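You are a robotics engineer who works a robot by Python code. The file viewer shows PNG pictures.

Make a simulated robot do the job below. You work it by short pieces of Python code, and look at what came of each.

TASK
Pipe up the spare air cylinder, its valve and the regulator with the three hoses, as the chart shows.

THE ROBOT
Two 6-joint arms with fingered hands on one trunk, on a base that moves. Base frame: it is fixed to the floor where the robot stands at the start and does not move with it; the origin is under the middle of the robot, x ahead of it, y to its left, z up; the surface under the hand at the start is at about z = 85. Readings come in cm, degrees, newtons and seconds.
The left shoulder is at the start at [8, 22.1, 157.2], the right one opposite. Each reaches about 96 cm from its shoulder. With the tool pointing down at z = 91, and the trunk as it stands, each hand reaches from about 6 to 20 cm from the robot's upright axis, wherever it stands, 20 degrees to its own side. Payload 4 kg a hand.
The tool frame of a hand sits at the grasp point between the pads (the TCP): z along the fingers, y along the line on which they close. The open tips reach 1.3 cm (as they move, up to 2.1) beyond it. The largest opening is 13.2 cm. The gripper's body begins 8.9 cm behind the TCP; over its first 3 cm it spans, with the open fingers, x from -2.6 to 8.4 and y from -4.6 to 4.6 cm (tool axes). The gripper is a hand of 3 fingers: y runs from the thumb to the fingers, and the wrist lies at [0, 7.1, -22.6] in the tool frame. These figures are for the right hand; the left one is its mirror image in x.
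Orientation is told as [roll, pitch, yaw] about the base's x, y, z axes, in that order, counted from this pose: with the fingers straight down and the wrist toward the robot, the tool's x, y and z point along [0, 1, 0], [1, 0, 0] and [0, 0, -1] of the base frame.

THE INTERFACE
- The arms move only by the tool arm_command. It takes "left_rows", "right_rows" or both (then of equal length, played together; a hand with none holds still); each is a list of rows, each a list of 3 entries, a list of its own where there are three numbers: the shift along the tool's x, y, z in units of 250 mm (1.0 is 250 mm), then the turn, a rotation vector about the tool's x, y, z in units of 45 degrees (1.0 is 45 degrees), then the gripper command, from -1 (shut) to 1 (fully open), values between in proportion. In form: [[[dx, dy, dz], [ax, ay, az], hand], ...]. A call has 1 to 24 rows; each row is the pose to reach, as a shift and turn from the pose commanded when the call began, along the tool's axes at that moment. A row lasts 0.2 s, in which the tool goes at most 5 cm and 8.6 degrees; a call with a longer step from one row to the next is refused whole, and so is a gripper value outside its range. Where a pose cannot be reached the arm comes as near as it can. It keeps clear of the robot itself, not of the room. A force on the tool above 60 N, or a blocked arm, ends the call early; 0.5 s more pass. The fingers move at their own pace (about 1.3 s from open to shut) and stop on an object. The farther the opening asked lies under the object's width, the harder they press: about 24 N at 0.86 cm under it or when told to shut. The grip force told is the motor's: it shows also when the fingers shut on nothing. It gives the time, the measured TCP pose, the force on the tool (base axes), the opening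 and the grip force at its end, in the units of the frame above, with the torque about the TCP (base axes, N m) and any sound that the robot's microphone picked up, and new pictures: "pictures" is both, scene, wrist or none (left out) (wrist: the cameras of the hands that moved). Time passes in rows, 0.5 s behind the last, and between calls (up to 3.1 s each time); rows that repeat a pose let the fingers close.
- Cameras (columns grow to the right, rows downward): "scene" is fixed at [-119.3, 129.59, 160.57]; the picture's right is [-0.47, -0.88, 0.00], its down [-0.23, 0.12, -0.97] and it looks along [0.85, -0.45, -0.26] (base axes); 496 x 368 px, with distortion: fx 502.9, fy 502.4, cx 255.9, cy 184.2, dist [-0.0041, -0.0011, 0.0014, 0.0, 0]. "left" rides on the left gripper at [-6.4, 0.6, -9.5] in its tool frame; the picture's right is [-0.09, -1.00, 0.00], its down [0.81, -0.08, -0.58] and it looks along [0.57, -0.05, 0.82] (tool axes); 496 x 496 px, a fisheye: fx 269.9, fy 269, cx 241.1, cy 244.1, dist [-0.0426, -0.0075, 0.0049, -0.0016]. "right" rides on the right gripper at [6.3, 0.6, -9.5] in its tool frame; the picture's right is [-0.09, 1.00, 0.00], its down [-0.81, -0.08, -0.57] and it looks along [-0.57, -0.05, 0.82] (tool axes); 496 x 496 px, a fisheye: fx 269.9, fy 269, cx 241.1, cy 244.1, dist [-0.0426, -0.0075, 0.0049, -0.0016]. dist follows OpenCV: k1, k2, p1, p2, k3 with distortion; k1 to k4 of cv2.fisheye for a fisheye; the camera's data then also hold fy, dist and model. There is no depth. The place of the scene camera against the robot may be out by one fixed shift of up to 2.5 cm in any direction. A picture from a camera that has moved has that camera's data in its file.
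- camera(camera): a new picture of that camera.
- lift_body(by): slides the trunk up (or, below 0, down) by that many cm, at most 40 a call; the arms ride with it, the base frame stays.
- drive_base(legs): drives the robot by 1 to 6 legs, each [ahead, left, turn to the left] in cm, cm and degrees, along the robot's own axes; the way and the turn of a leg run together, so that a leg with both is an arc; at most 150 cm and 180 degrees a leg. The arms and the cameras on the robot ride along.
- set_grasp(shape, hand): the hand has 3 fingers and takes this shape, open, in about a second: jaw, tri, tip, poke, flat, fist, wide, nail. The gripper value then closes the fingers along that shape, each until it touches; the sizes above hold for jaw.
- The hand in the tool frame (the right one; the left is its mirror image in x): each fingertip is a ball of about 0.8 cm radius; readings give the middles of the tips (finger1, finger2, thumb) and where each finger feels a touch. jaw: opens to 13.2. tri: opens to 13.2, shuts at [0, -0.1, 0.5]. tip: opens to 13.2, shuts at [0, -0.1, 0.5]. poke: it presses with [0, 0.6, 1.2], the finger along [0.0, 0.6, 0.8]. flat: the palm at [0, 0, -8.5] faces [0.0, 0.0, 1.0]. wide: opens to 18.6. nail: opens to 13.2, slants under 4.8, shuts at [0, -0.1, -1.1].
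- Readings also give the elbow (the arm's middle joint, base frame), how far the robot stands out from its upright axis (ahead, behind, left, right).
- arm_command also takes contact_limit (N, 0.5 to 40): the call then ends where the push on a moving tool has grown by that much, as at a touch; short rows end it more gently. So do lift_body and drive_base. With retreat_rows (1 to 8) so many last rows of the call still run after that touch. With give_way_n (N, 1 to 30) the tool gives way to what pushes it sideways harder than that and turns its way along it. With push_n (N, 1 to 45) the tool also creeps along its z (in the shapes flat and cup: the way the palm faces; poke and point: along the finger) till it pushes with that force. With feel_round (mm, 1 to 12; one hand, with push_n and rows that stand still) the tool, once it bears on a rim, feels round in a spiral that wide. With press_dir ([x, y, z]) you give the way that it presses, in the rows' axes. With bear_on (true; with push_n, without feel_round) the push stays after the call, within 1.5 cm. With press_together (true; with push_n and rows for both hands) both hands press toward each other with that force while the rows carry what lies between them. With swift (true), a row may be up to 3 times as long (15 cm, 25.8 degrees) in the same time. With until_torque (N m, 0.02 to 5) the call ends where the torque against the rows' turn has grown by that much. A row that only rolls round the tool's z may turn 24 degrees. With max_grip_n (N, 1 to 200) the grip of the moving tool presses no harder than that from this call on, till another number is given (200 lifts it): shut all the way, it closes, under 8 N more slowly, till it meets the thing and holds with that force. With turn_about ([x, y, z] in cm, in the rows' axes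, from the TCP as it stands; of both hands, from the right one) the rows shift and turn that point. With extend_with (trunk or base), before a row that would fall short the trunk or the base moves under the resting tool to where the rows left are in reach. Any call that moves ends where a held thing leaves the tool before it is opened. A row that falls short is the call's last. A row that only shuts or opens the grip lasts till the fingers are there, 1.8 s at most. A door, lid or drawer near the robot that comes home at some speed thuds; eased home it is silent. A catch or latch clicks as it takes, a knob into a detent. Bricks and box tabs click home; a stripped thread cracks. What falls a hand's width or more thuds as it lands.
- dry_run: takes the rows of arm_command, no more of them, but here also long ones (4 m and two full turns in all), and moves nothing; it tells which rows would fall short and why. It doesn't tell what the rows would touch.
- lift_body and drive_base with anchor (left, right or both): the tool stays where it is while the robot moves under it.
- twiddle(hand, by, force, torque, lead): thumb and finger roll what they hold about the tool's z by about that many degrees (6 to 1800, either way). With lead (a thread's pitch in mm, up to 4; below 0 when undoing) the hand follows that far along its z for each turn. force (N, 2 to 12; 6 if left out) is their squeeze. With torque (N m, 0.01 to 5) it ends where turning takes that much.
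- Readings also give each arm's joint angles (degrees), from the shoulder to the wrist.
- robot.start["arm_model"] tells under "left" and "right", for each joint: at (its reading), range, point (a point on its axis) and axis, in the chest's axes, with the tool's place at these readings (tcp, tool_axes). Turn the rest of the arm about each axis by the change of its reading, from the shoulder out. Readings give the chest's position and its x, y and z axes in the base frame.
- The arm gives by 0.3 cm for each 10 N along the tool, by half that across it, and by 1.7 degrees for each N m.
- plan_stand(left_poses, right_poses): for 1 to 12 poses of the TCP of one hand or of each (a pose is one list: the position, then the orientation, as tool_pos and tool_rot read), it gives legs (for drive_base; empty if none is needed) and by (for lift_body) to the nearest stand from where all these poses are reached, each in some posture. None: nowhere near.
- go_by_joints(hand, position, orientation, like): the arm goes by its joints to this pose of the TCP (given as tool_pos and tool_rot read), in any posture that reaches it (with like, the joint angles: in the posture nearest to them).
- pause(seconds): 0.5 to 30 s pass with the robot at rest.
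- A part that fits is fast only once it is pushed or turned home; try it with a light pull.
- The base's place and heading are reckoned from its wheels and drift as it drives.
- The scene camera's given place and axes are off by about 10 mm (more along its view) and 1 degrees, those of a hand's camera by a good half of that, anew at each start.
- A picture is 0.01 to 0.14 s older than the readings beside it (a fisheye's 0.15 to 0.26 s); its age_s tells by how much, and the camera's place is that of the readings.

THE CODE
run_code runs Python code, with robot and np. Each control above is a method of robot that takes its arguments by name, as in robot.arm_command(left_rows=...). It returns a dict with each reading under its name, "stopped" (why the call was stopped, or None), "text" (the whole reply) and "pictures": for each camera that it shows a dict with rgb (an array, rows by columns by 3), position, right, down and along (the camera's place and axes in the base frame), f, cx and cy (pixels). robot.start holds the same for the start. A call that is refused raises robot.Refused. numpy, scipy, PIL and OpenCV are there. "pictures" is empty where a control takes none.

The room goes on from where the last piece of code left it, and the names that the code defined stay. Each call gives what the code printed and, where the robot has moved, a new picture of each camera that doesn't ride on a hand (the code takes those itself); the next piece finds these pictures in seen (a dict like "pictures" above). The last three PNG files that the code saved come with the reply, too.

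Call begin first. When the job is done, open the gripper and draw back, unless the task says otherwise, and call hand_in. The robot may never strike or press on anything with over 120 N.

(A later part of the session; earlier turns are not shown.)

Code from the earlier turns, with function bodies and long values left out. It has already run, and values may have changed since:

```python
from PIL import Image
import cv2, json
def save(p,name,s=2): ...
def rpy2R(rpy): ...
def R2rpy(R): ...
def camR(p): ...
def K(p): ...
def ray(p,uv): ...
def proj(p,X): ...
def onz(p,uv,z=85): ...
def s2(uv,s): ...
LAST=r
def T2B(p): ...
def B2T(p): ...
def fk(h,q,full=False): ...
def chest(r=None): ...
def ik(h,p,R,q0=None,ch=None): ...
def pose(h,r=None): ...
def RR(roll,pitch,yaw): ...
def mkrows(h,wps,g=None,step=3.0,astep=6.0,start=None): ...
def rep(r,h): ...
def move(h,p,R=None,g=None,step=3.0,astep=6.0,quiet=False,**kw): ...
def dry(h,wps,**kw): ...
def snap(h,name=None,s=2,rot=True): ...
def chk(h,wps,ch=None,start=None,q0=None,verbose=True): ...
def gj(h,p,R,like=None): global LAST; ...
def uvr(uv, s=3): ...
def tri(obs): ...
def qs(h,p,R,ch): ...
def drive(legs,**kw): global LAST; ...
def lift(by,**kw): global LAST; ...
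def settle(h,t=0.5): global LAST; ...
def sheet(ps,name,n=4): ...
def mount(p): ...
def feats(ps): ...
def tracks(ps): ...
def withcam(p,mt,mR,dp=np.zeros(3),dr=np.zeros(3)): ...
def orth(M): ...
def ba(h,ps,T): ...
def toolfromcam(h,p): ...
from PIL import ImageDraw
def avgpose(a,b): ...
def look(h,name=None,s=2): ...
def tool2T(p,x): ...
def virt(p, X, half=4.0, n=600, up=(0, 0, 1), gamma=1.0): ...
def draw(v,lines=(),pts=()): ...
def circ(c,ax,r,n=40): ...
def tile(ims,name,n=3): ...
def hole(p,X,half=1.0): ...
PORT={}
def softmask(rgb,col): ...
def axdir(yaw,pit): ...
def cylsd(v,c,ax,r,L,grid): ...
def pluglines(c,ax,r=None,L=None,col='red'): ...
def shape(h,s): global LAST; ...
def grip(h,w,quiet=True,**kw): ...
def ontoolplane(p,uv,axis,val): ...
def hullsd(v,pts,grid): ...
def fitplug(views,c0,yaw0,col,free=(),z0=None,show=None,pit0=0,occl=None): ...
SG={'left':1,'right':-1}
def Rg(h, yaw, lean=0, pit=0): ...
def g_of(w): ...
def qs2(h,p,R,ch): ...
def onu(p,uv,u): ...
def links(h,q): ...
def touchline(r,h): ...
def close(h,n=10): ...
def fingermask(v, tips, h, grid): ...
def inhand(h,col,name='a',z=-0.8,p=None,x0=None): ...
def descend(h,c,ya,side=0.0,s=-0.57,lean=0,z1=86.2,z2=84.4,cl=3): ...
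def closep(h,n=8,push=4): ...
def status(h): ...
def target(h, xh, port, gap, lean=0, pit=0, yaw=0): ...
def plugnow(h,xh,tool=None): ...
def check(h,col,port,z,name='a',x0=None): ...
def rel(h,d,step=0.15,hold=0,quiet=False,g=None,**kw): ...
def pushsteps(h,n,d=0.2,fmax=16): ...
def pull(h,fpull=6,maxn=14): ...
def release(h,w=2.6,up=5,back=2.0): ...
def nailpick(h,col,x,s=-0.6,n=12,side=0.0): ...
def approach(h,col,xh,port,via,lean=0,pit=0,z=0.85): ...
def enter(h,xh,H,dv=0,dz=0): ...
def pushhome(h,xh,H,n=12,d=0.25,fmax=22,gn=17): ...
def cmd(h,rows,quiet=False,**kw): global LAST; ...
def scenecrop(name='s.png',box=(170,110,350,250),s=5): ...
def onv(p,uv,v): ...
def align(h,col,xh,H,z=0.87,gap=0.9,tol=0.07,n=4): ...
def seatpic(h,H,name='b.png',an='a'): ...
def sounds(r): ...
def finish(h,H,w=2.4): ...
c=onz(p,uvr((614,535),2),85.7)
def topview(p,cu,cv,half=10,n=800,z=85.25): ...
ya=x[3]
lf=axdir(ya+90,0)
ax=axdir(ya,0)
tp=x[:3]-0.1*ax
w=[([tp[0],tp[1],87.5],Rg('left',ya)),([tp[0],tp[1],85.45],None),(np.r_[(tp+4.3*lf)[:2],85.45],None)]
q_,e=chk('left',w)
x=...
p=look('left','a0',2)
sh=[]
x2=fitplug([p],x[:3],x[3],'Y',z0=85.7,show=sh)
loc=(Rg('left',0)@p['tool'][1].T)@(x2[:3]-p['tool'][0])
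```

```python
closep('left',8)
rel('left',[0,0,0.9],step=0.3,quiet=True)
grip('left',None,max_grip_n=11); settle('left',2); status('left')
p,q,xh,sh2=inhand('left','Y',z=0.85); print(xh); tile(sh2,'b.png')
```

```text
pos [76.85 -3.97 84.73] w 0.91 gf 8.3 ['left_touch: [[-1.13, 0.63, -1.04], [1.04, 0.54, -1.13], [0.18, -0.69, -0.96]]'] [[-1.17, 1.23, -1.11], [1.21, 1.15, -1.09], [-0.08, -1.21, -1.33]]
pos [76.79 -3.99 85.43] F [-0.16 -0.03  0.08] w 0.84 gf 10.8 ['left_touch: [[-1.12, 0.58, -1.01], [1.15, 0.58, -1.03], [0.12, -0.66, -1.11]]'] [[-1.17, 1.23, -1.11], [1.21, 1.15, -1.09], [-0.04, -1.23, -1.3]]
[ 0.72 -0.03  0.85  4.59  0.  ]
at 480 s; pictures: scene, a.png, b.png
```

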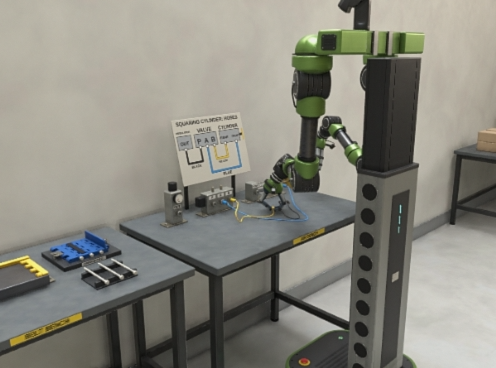

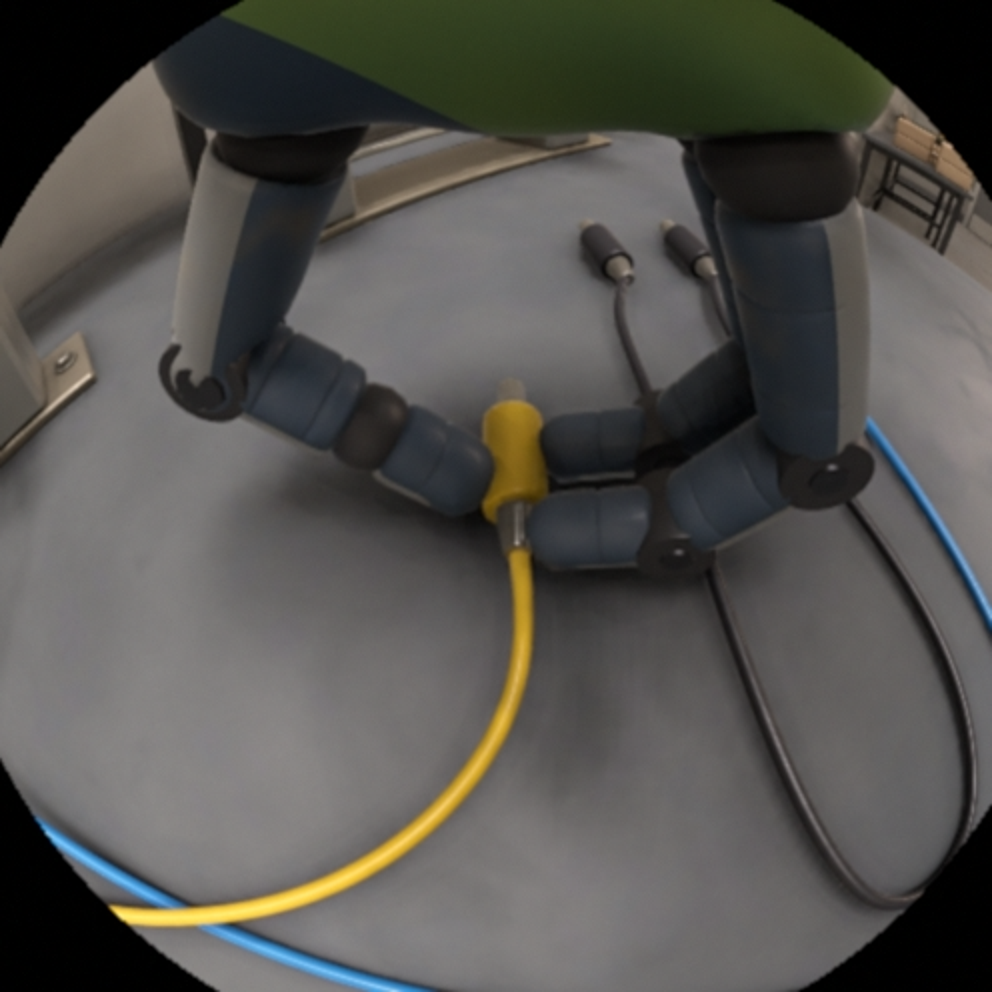

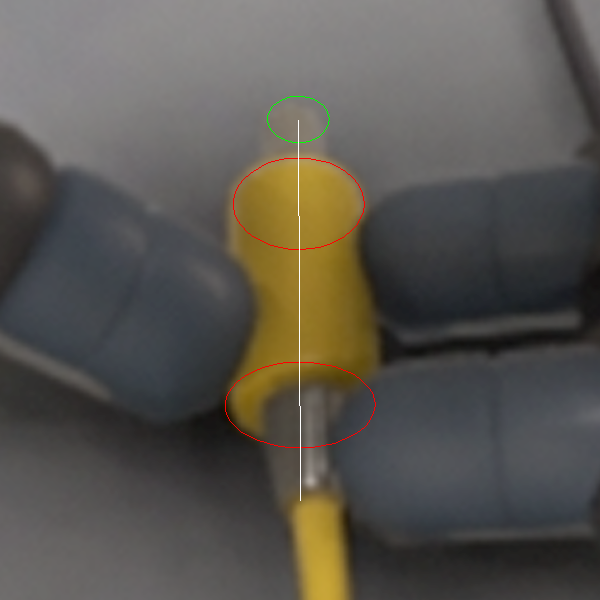

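```python
xh,H=approach('left','Y',xh,PORT['REAR']+[0,-.1,.05],[([80,-7,92],Rg('left',-20,-5))],lean=-10,z=0.87)
xh,H,d=align('left','Y',xh,H)
```

```text
-> [76.79 -3.99 88.43] q [ -37.    5.    0.   93.  -38.  -88. -106.] err 0.00 worst 0.00 maxjump 4
 -> [80. -7. 92.] q [ -36.   17.    0.   84.  -35. -108.  -84.] err 0.00 worst 0.00 maxjump 6
 -> [84.37 -8.95 89.6 ] q [ -32.   25.    0.   69.  -28. -106.  -67.] err 0.00 worst 0.00 maxjump 8
 -> [86.87 -8.95 89.6 ] q [ -31.   29.    0.   63.  -28. -104.  -67.] err 0.00 worst 0.00 maxjump 8
 -> [90.17 -8.95 89.6 ] q [-29.  35.   0.  53. -28. -99. -67.] err 0.00 worst 0.00 maxjump 10
pos [86.9  -8.88 89.61] F [-0.08  0.06 -0.03] w 0.83 gf 11.1 ['left_touch: [[-1.03, 0.57, -0.9], [1.06, 0.66, -1.04], [0.06, -0.54, -1.14]]'] [[-1.26, 1.08, -1.09], [1.21, 1.15, -1.09], [-0.04, -1.23, -1.3]]
inhand [ 0.7  -0.07  0.85  6.86  0.  ] tip [90.3  -8.71 90.49] axis [ 2.36 -0.41] hole [91.73 -9.06 90.48] hole-tip [ 1.43 -0.35 -0.01]
inhand [ 0.71 -0.06  0.85  6.5   0.  ] tip [90.82 -9.02 90.48] axis [ 1.97 -0.33] hole [91.73 -9.01 90.38] hole-tip [ 0.91  0.01 -0.09]
inhand [ 0.71 -0.06  0.85  6.4   0.  ] tip [90.84 -9.11 90.33] axis [ 1.89 -0.35] hole [91.73 -9.11 90.41] hole-tip [ 0.89 -0.    0.08]
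inhand [ 0.71 -0.06  0.85  6.45  0.  ] tip [90.84 -9.1  90.45] axis [ 1.92 -0.31] hole [91.73 -9.08 90.38] hole-tip [ 0.89  0.01 -0.07]
inhand [ 0.71 -0.06  0.85  6.38  0.  ] tip [90.7  -9.08 90.36] axis [ 1.9  -0.33] hole [91.73 -9.13 90.29] hole-tip [ 1.03 -0.05 -0.07]
at 492 s; pictures: scene, a.png, b.png
```

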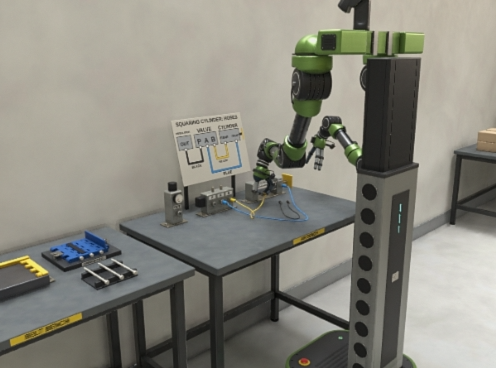

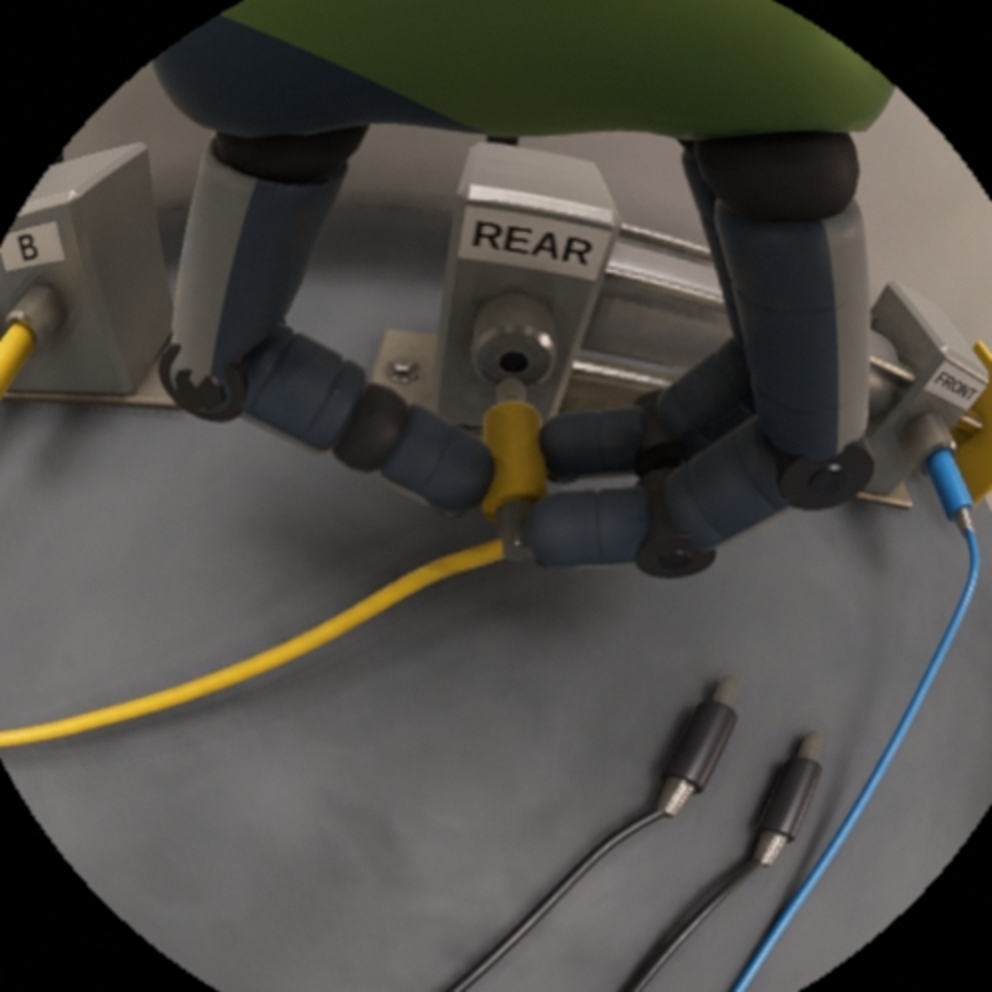

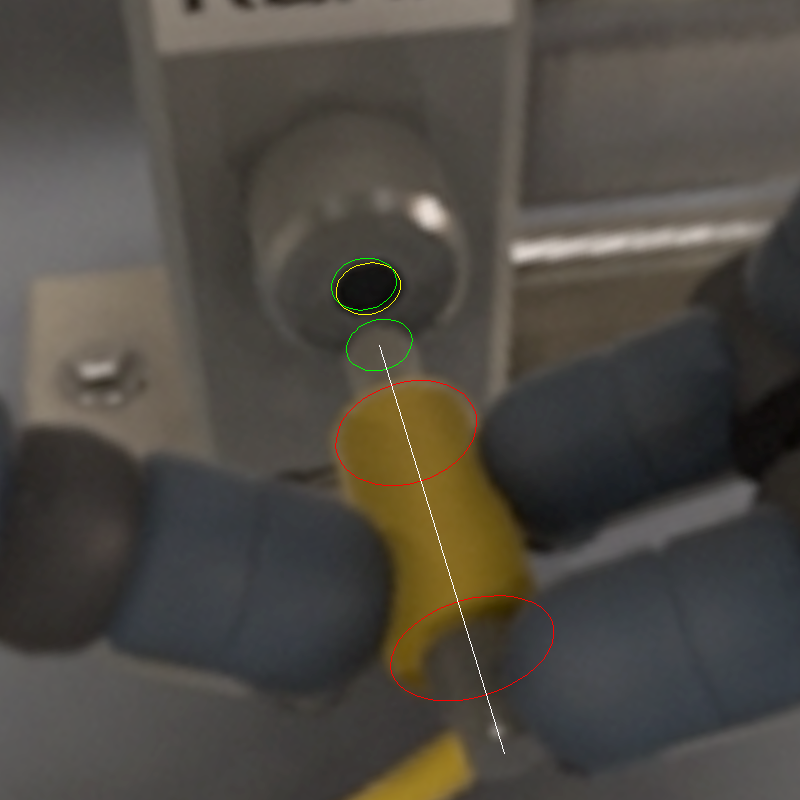

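```python
w=[([74,-28,103],Rg('right',72,0,15))]
q_,e=chk('right',w); print(links('right',q_)); print(links('left',LAST['left_joint angles']))
scenecrop(box=(200,180,310,240),s=9)
pr_=look('right','r',2)
```

```text
-> [ 74. -28. 103.] q [   8.  -11.    0.  135.    5.  -81. -163.] err 0.00 worst 0.00 maxjump 6
[[ 38.65 -27.7  146.68]
 [ 35.13 -27.11 109.16]
 [ 46.24 -28.66 112.01]
 [ 65.48 -31.38 124.8 ]
 [ 70.18 -31.44 119.61]
 [ 74.   -28.   103.  ]]
[[ 38.58  16.46 146.79]
 [ 57.15   5.35 115.93]
 [ 66.62  -0.35 112.47]
 [ 86.52 -12.37 113.18]
 [ 86.91  -8.9  107.11]
 [ 87.23  -9.43  89.73]]
at 492 s; pictures: s.png, r.png
```

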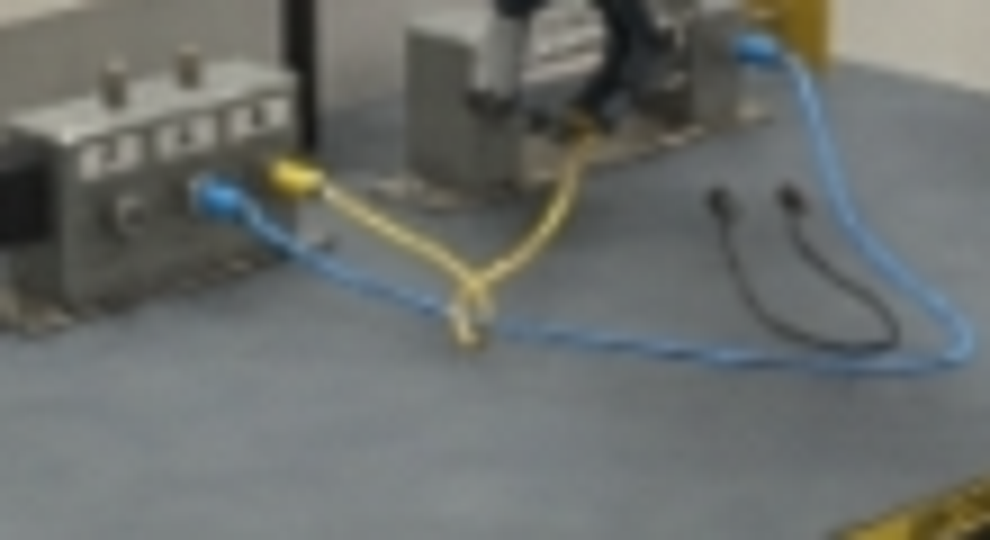

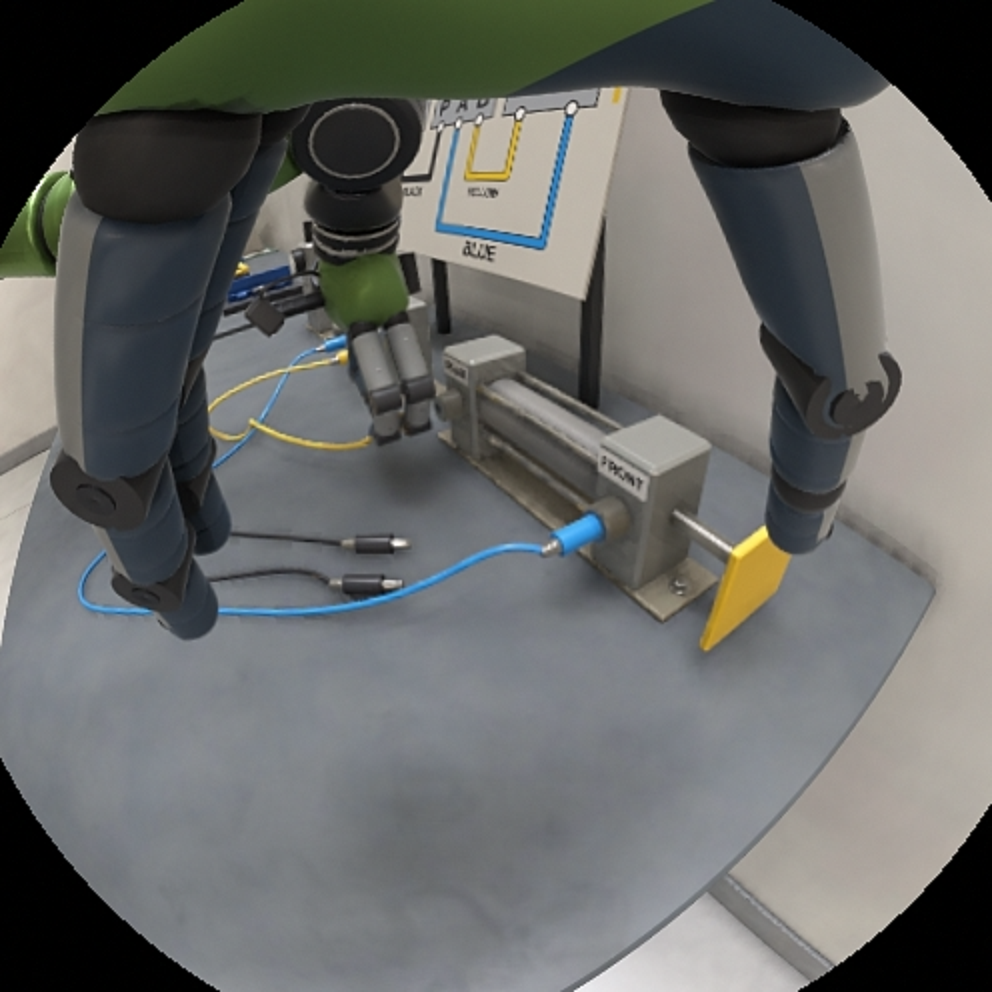

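```python
H=np.array([91.73,-9.09,90.39])
dd=enter('left',xh,H,-0.03,0.0)
if dd>0.35: pushhome('left',xh,H,fmax=19)
seatpic('left',H);
```

```text
>> stopped in row 10 (left hand): the force on the tool changed by as much as was asked; the commanded pose now lies on the row's line, as far along as the tool got
pos [88.88 -9.1  89.58] F [-1.34 -0.14 -0.14] w 0.84 gf 10.8 ['left_touch: [[-1.14, 0.64, -0.93], [1.13, 0.56, -1.0], [0.13, -0.56, -1.08]]'] [[-1.26, 1.08, -1.09], [1.21, 1.15, -1.09], [-0.04, -1.23, -1.3]]
depth [0.51 0.11 0.03]
0 depth [0.55 0.09 0.02] F [-4.09 -0.08  0.05] gf 11.0 [] ['left_touch: [[-1.06, 0.55, -0.99], [1.1, 0.6, -0.99], [0.15, -0.64, -1.16]]']
1 depth [0.82 0.19 0.12] F [-5.57 -0.14 -0.3 ] gf 17.1 [] ['left_touch: [[-1.13, 0.65, -0.98], [1.16, 0.76, -1.04], [0.09, -0.59, -1.12]]']
2 depth [ 0.95  0.04 -0.05] F [-9.28  0.61  0.4 ] gf 17.4 [] ['left_touch: [[-1.09, 0.64, -1.0], [1.06, 0.74, -0.95], [0.08, -0.64, -1.13]]']
3 depth [1.   0.06 0.05] F [-13.22   0.3    1.47] gf 17.2 [] ['left_touch: [[-0.96, 0.57, -0.87], [1.16, 0.77, -0.99], [0.15, -0.58, -1.12]]']
  >> heard: snap
4 depth [1.32 0.07 0.05] F [-11.29   0.6    0.71] gf 17.2 ['heard: snap'] ['left_touch: [[-0.94, 0.55, -1.02], [1.11, 0.64, -1.08], [0.15, -0.61, -1.11]]']
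5 depth [1.35 0.06 0.01] F [-14.51   1.26   1.83] gf 17.2 [] ['left_touch: [[-0.91, 0.59, -0.72], [1.1, 0.71, -1.03], [0.12, -0.58, -1.13]]']
6 depth [ 1.51  0.13 -0.01] F [-20.22   2.07   1.6 ] gf 16.8 [] ['left_touch: [[-0.89, 0.63, -0.76], [1.17, 0.69, -1.04], [0.16, -0.59, -1.07]]']
at 504 s; pictures: scene, a.png, b.png
```

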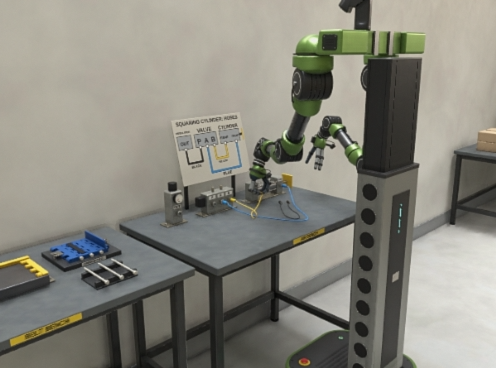

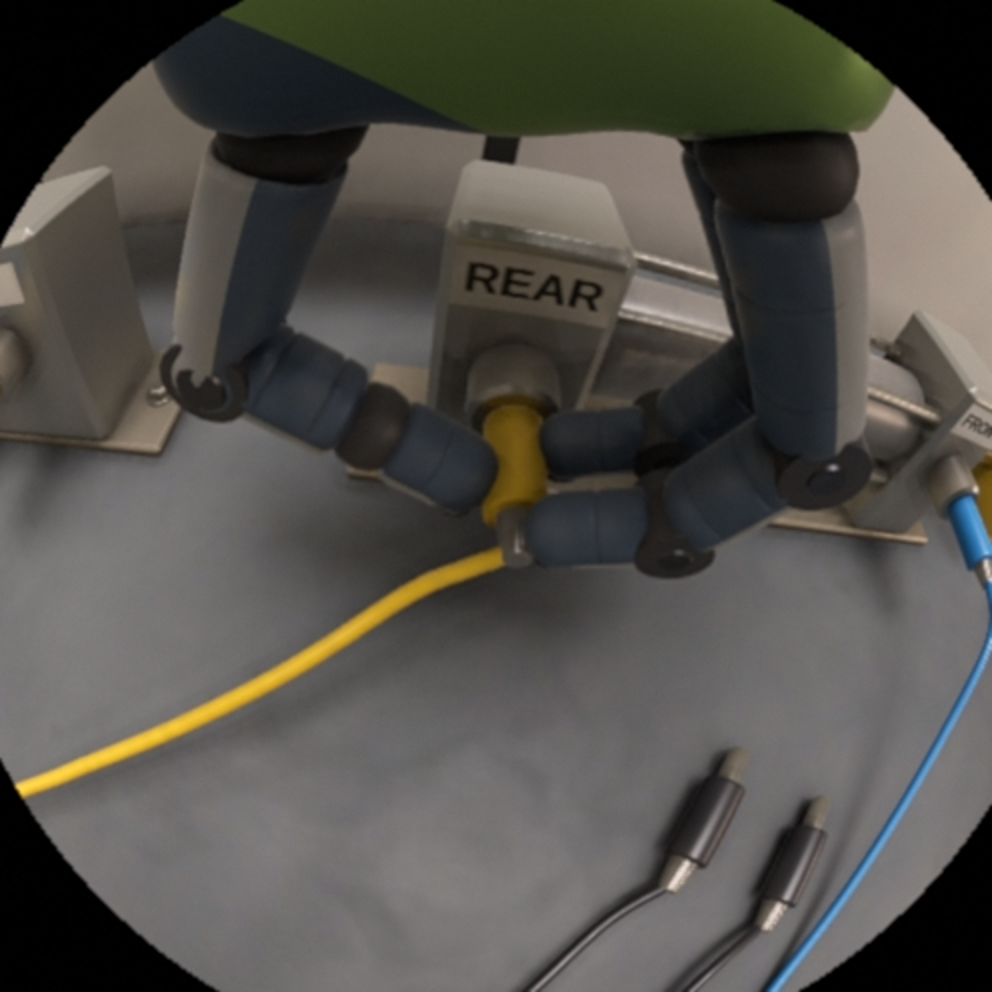

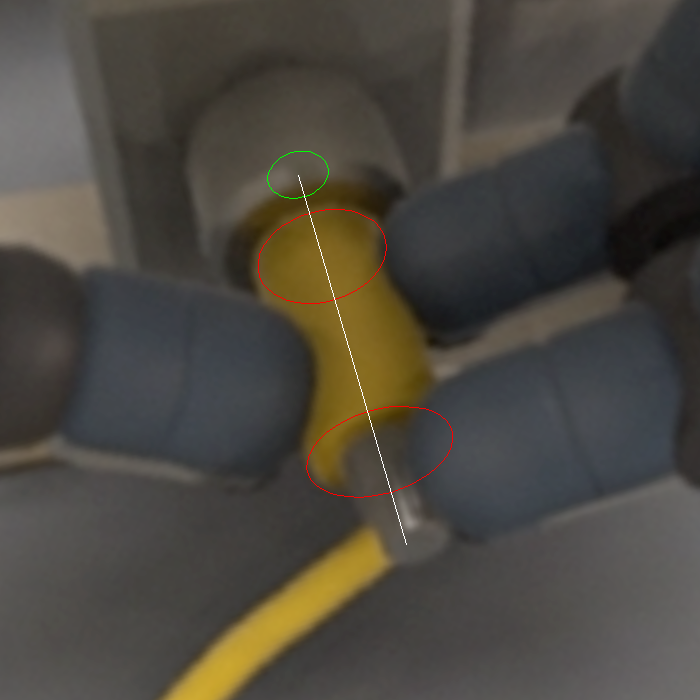

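```python
if finish('left',H):
    HR=H.copy(); grip('left',4.6)
    wr=[([72,-56,106],Rg('right',40,0,18))]
    q_,e=chk('right',wr); print(links('right',q_))
    w=[([82,-10,96],Rg('left',-25,-5,3)),([79.5,-17.5,91.5],Rg('left',-35))]
    q2_,e2=chk('left',w); print(links('left',q2_))
    if max(e,e2)<0.1:
        move('right',*wr[0],quiet=True)
        move('left',*w[0],quiet=True); settle('left'); seatpic('left',H,name='c.png',an='o')
        move('left',*w[1],quiet=True); settle('left'); p=look('left','a',2); topview(p,79,-17).save('b.png')
```

```text
0 [89.84 -9.08 89.55] F [-8.47  1.64  1.58] []
1 [89.83 -9.17 89.51] F [-1.17  1.7  -0.04] []
2 [89.81 -9.16 89.52] F [ 2.14  1.43 -0.67] []
3 [89.77 -9.17 89.56] F [ 5.27  1.25 -0.96] []
4 [89.48 -9.14 89.65] F [ 7.69  1.16 -0.09] []
moved 0.4067889731500287
pos [89.59 -9.24 89.58] F [-0.1   0.08 -0.25] w 2.43 gf 0.1 [] [[-1.3, 1.97, -1.09], [1.17, 1.98, -1.14], [0.04, -2.17, -1.09]]
 -> [ 72. -56. 106.] q [  50.    4.    0.  123.   13.  -86. -169.] err 0.00 worst 0.00 maxjump 6
[[ 38.75 -27.61 146.71]
 [ 43.11 -32.62 109.61]
 [ 50.21 -41.   113.28]
 [ 62.11 -55.08 127.46]
 [ 66.28 -57.45 122.35]
 [ 72.   -56.   106.  ]]
 -> [ 82. -10.  96.] q [ -38.   20.    0.   86.  -37. -108.  -88.] err 0.00 worst 0.00 maxjump 6
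 -> [ 79.5 -17.5  91.5] q [ -47.   26.    0.   69.  -40. -102.  -84.] err 0.00 worst 0.00 maxjump 9
[[ 38.68  16.54 146.82]
 [ 52.15   2.02 114.76]
 [ 59.77  -6.25 111.97]
 [ 75.45 -23.3  114.05]
 [ 78.03 -19.61 108.69]
 [ 79.51 -17.5   91.5 ]]
at 522 s; pictures: scene, c.png, a.png, b.png
```

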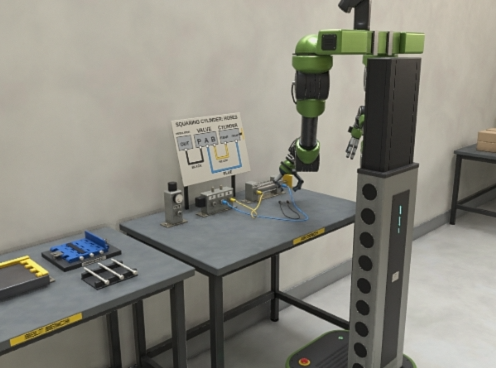

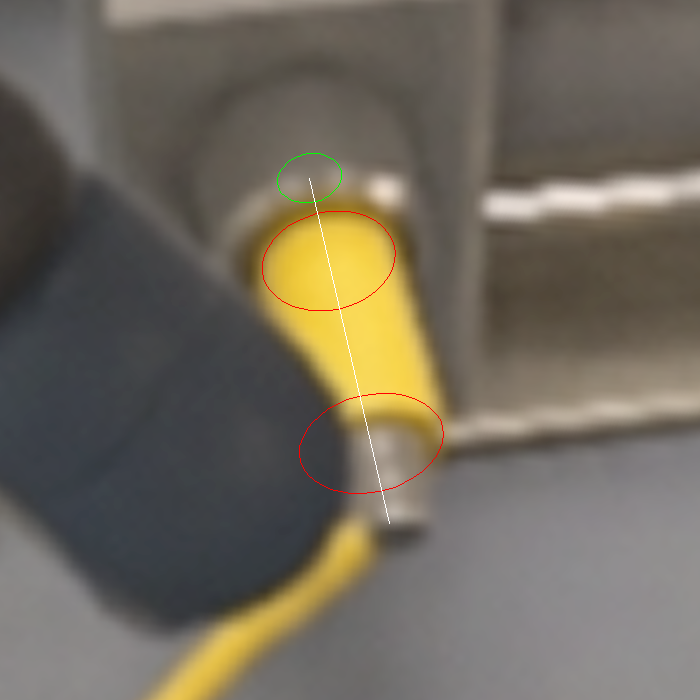

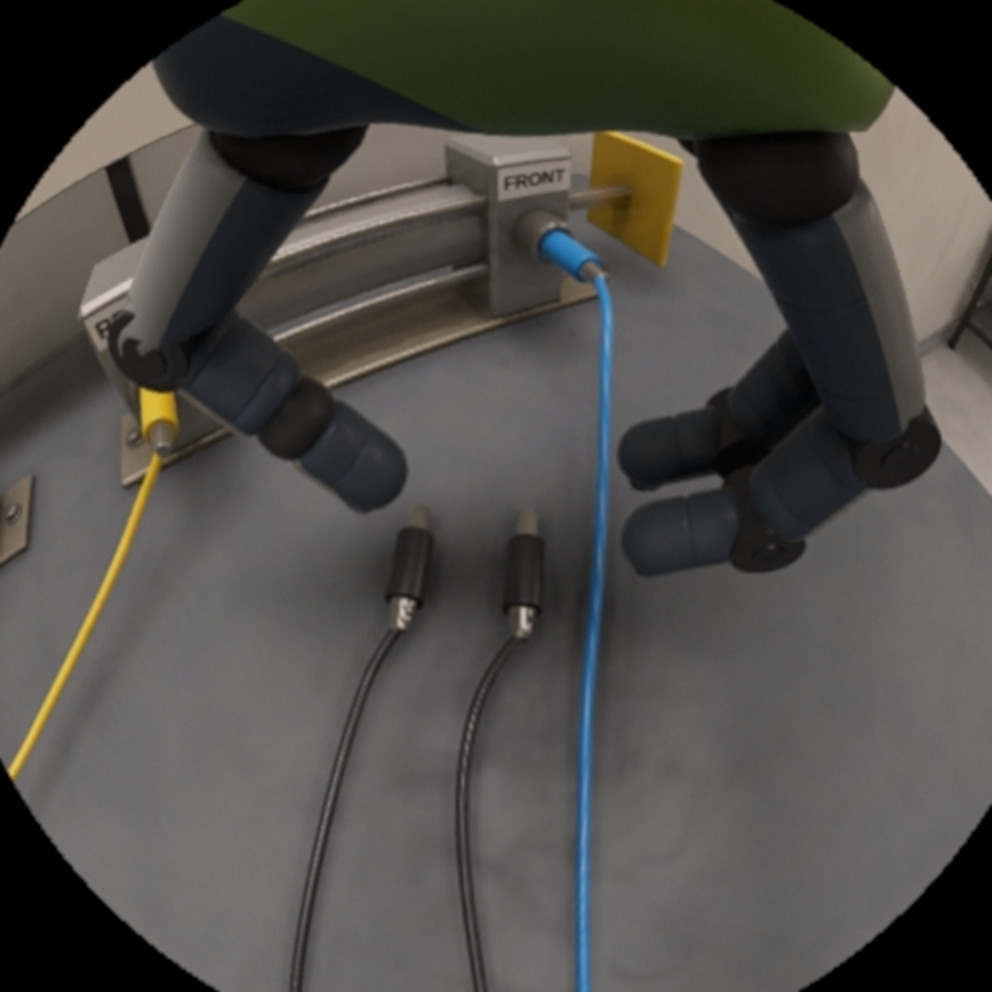

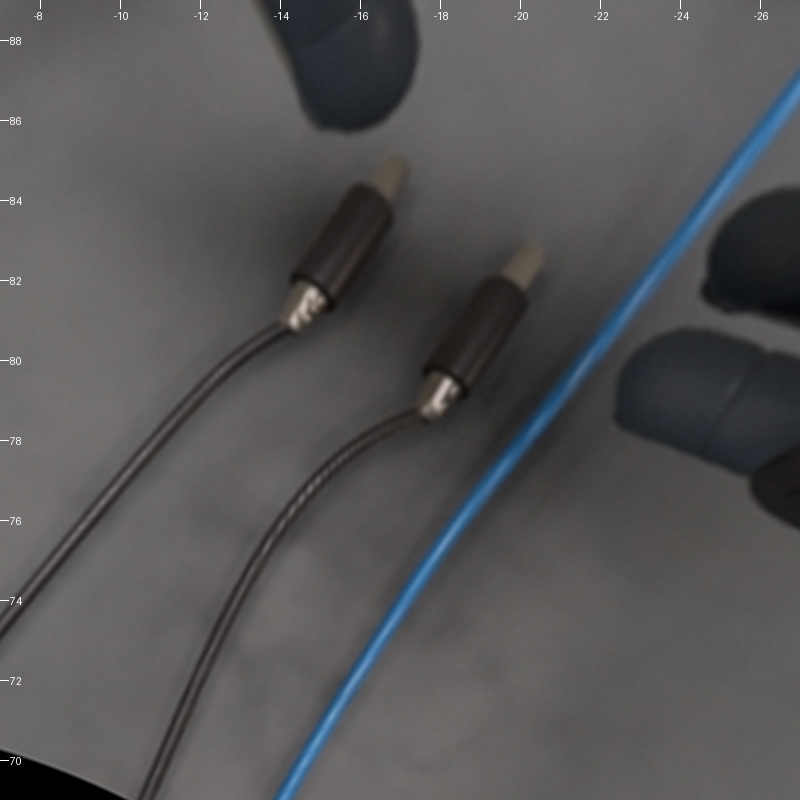

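```python
sh=[]; x=fitplug([p],[80.4,-18.7,85.7],-34,'K',z0=85.7,show=sh); print(x)
x1=fitplug([p],[82.5,-15.4,85.7],-34,'K',z0=85.7,show=sh); print(x1)
tile([draw(virt(p,k[:3],3.5,600,gamma=.7),pluglines(k[:3],axdir(k[3],0))) for k in (x,x1)],'b.png')
```

```text
[ 80.03 -18.89  85.7    4.68   0.     0.7    2.6 ]
[ 82.39 -15.52  85.7  -33.37   0.     0.7    2.6 ]
at 522 s; pictures: b.png
```

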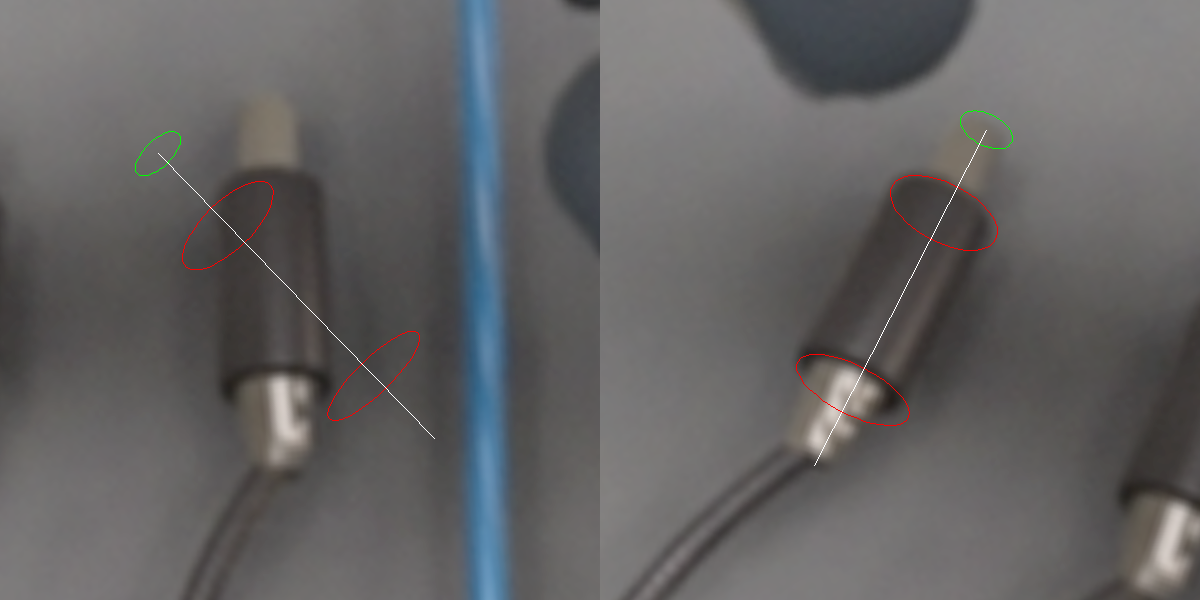

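```python
from scipy.ndimage import map_coordinates, gaussian_filter
from scipy.optimize import minimize
def edgepts(o,c,ax):
    # 3D points on visible outlines, with outward offsets and expected sign (+1: outside brighter)
    vd=c-o; vd/=np.linalg.norm(vd); side=np.cross(ax,vd); side/=np.linalg.norm(side); up=np.cross(side,ax)
    if up@vd>0: up=-up
    E=[]
    for s in(1,-1):
        for t in np.linspace(-1.15,1.15,12): E.append((c+ax*t+s*side*0.69,s*side,1,1.0))
        for t in np.linspace(1.95,2.35,4): E.append((c+ax*t+s*side*0.385,s*side,0,1.0))
    for a in np.radians(np.linspace(-70,70,13)):
        r=np.cos(a)*up+np.sin(a)*side; E.append((c+ax*1.3+r*0.66,np.cos(a)*ax+np.sin(a)*side,1,1.0))
    for a in np.radians(np.linspace(-50,50,7)):
        r=np.cos(a)*up+np.sin(a)*side; E.append((c-ax*1.3+r*0.5,-ax,1,0.6))
    return np.array([e[0] for e in E]),np.array([e[1] for e in E]),np.array([e[2] for e in E]),np.array([e[3] for e in E])
def edgefit(p,c0,yaw0,tips=None,rng=0.35,yr=8):
    n=280; v=virt(p,c0,3.5,n); L=gaussian_filter(np.log(v['rgb'].astype(float)+8),(1.2,1.2,0)); Lm=L.mean(2)
    def pr(X):
        cc=(X-v['position'])@camR(v); return cc[:,:2]/cc[:,2:]*v['f']+v['cx']
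    vis=np.ones((n,n))
    if tips is not None:
        jj,ii=np.meshgrid(np.arange(n),np.arange(n)); vis=fingermask(v,tips,None,np.c_[jj.ravel(),ii.ravel()].astype(float)).reshape(n,n)*1.0; vis=gaussian_filter(vis,2)
    def score(y):
        X,N,S,W=edgepts(v['position'],np.r_[y[:2],c0[2]],axdir(y[2],0))
        a=pr(X+N*0.06); b=pr(X-N*0.06)
        d=map_coordinates(Lm,a.T[::-1],order=1,mode='nearest')-map_coordinates(Lm,b.T[::-1],order=1,mode='nearest')
        d=np.where(S==1,np.maximum(d,0.3*np.abs(d)),np.abs(d)); w=W*map_coordinates(vis,a.T[::-1],order=1,mode='nearest')
        return -(w*np.tanh(d/0.25)).sum()
    G=[(c0[0]+a,c0[1]+b,yaw0+t) for a in np.arange(-rng,rng+.01,.07) for b in np.arange(-rng,rng+.01,.07) for t in np.arange(-yr,yr+.1,4)]
    sc=[score(np.array(g)) for g in G]; y=np.array(G[int(np.argmin(sc))])
    s=minimize(score,y,method='Nelder-Mead',options=dict(initial_simplex=y+np.vstack([np.zeros(3),np.diag([.04,.04,2])]),xatol=.005,fatol=.001))
    return np.r_[s.x[:2],c0[2],s.x[2],0.],s.fun
x,sc=edgefit(p,np.array([80.3,-18.75,85.7]),-34); print(x,sc)
x1,sc=edgefit(p,np.array([82.4,-15.5,85.7]),-34); print(x1,sc)
tile([draw(virt(p,k[:3],3.5,600,gamma=.7),pluglines(k[:3],axdir(k[3],0))) for k in (x,x1)],'b.png')
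```

```text
[ 80.28 -18.69  85.7  -34.01   0.  ] -33.763872851170476
[ 82.45 -15.47  85.7  -34.64   0.  ] -32.34453211395953
at 522 s; pictures: b.png
```

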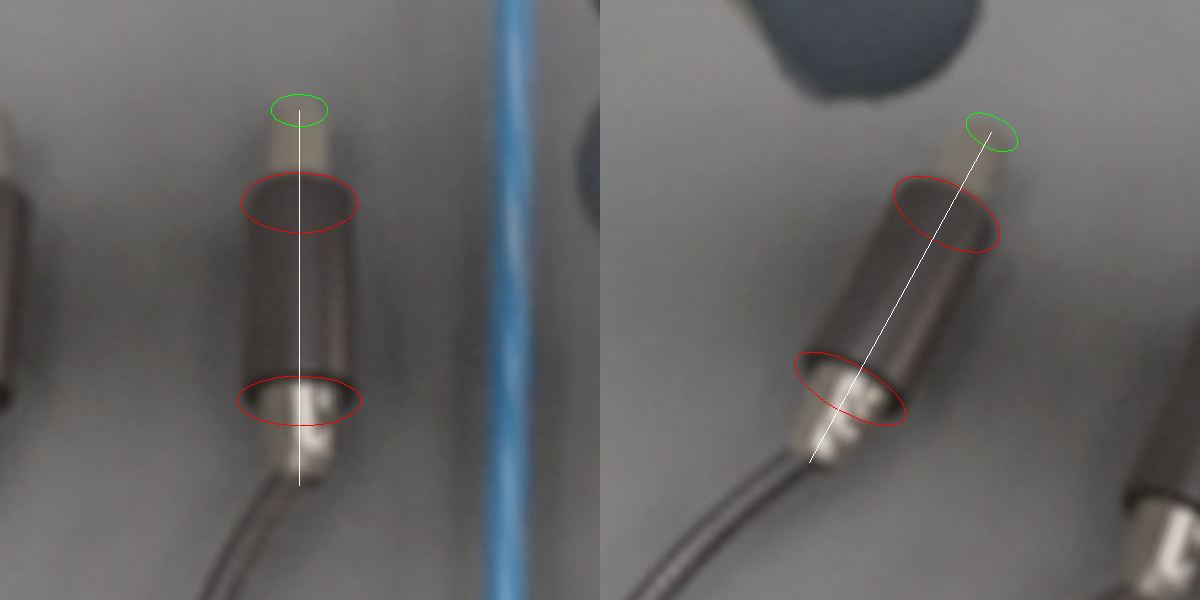

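```python
def upright(h,p):
    tp,tR=p['tool']; A=Rg(h,0)@tR.T; q=dict(p); q['position']=A@(p['position']-tp)
    for k in ['right','down','along']: q[k]=A@p[k]
    return q
_inhand=inhand
def inhand(h,col,name='a',z=-0.8,p=None,x0=None):
    if col!='K': return _inhand(h,col,name,z,p,x0)
    p=p or look(h,name,2); q=upright(h,p)
    x,sc=edgefit(q,np.array([0.62,-0.05*SG[h],z]),3*SG[h],tips=p['tips']@Rg(h,0).T,rng=0.28)
    return p,q,x,[draw(virt(q,x[:3],3,600,gamma=.6),pluglines(x[:3],axdir(x[3],x[4])))]
grip('left',2.1); print(LAST['left_gripper_width'])
descend('left',x,x[3],s=-0.62,side=0.1,z1=86.6,cl=3.5)
p=look('left','a0',2)
x2,sc=edgefit(p,x[:3],x[3]); loc=(Rg('left',0)@p['tool'][1].T)@(x2[:3]-p['tool'][0]); print('plug',x2[:4],'in hand',loc)
draw(virt(p,x2[:3],4.5,700,gamma=.6),pluglines(x2[:3],axdir(x2[3],0))).save('b.png')
```

```text
2.08
  >> stopped in row 14 (left hand): the force on the tool changed by as much as was asked; the commanded pose now lies on the row's line, as far along as the tool got
down at [ 79.81 -18.14  84.91] aim [ 79.82 -18.26  85.7 ] [] [0.72, -0.38, 1.43] [[-1.22, 1.78, -1.0], [1.2, 1.76, -1.06], [-0.02, -1.84, -1.18]]
plug [ 80.17 -18.57  85.7  -34.  ] in hand [ 0.53 -0.1   0.88]
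at 528 s; pictures: scene, a0.png, b.png
```

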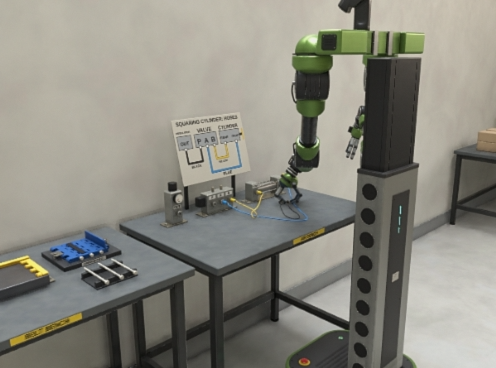

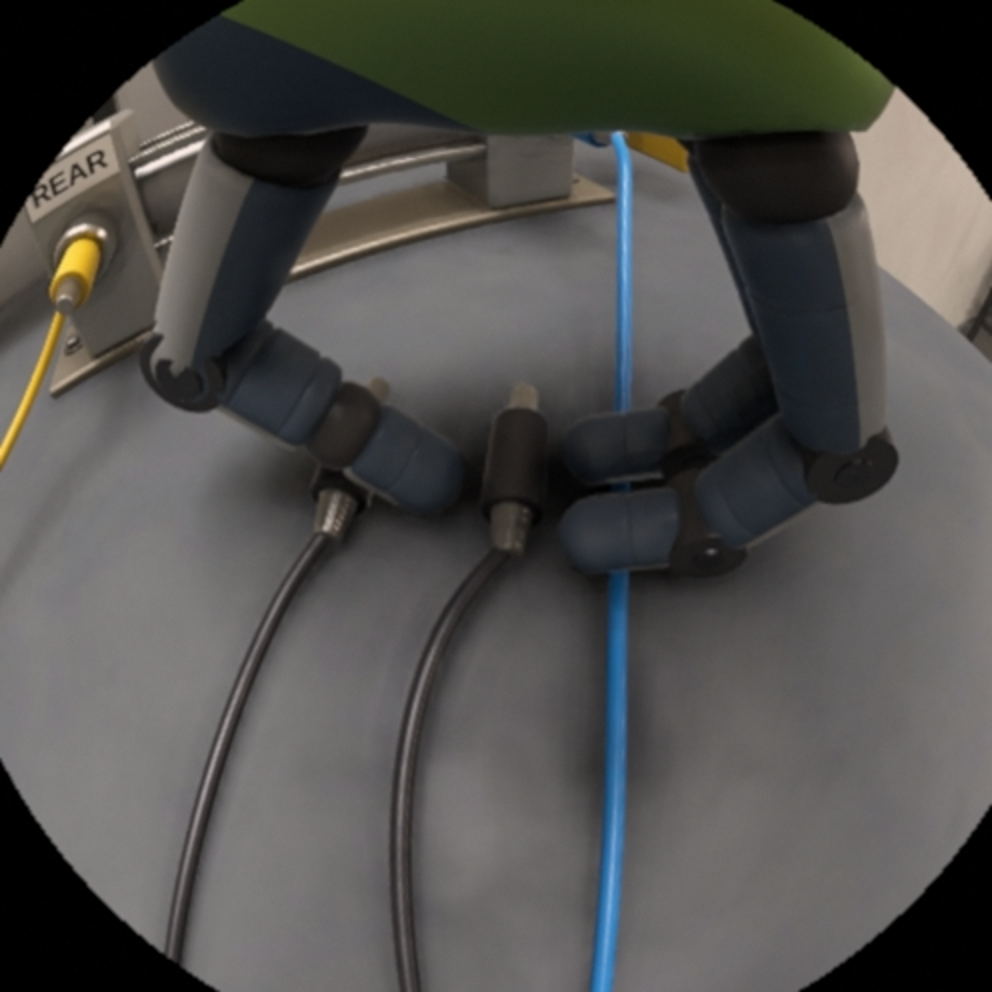

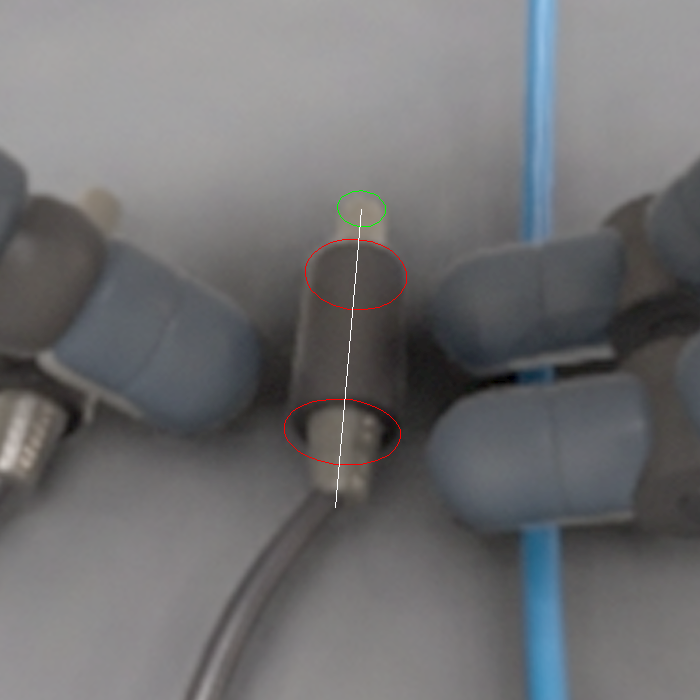

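```python
closep('left',8,push=3)
rel('left',[0,0,1.5],step=0.3,quiet=True); settle('left',1); status('left')
p,q,xh,sh2=inhand('left','K',z=0.85); print(xh); tile(sh2,'b.png')
c,Rc=chest(); ch=(c+[-12,0,10],Rc)
st=(np.array([67,-14,103.]),Rg('left',-30,0,8))
w=[([71,-11,116],Rg('left',-25,0,40)),([72,-10,130],Rg('left',-20,0,65)),([73,-8,142],Rg('left',-15,0,80)),([74,14,143],Rg('left',-5,0,80)),([80,38,141],Rg('left',5,0,80)),([80,38,136],Rg('left',5,0,76)),([74,36,131],Rg('left',10,0,68)),([68,33,122],Rg('left',15,0,50)),([68,26,110],Rg('left',15,0,30)),([70,22,99],Rg('left',5,0,10))]
q,e=ik('left',*st,ch=ch); print(q,e)
chk('left',w,ch=ch,start=st,q0=q)
```

```text
pos [ 79.87 -18.2   84.93] w 0.73 gf 7.6 ['left_touch: [[-1.04, 0.47, -0.9], [1.11, 0.68, -0.96], [0.13, -0.57, -1.0]]'] [[-1.15, 1.12, -1.08], [1.18, 1.21, -1.14], [-0.03, -1.15, -1.26]]
pos [ 79.85 -18.09  86.33] F [ 0.1  -0.11 -0.32] w 0.73 gf 7.5 ['left_touch: [[-1.07, 0.47, -0.94], [1.12, 0.73, -0.87], [-0.01, -0.54, -0.97]]'] [[-1.15, 1.12, -1.08], [1.18, 1.3, -1.11], [-0.03, -1.15, -1.26]]
[ 0.58 -0.13  0.85  4.55  0.  ]
[ -45.77   17.2     0.     84.33  -41.42 -102.73  -80.47] 8.291866780786805e-13
 -> [ 71. -11. 116.] q [-44.   6.   0. 113. -50. -94. -71.] err 0.00 worst 0.00 maxjump 9
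 -> [ 72. -10. 130.] q [-48.   5.   0. 126. -63. -89. -61.] err 0.00 worst 0.00 maxjump 9
 -> [ 73.  -8. 142.] q [-48.  11.   0. 132. -72. -86. -61.] err 0.00 worst 0.00 maxjump 9
 -> [ 74.  14. 143.] q [-17.   2.   0. 147. -53. -79. -72.] err 0.05 worst 0.05 maxjump 9
 -> [ 80.  38. 141.] q [ 21.   9.   0. 132. -27. -62. -80.] err 0.00 worst 0.05 maxjump 9
 -> [ 80.  38. 136.] q [ 21.   6.   0. 129. -28. -60. -79.] err 0.00 worst 0.05 maxjump 9
 -> [ 74.  36. 131.] q [ 18.  -3.   0. 135. -36. -67. -77.] err 0.00 worst 0.05 maxjump 9
 -> [ 68.  33. 122.] q [ 11. -10.   0. 136. -43. -82. -79.] err 0.00 worst 0.05 maxjump 9
 -> [ 68.  26. 110.] q [ -0.  -6.   0. 120. -46. -95. -76.] err 0.00 worst 0.05 maxjump 9
 -> [70. 22. 99.] q [ -3.   3.   0.  96. -41. -94. -83.] err 0.00 worst 0.05 maxjump 9
at 532 s; pictures: scene, a.png, b.png
```

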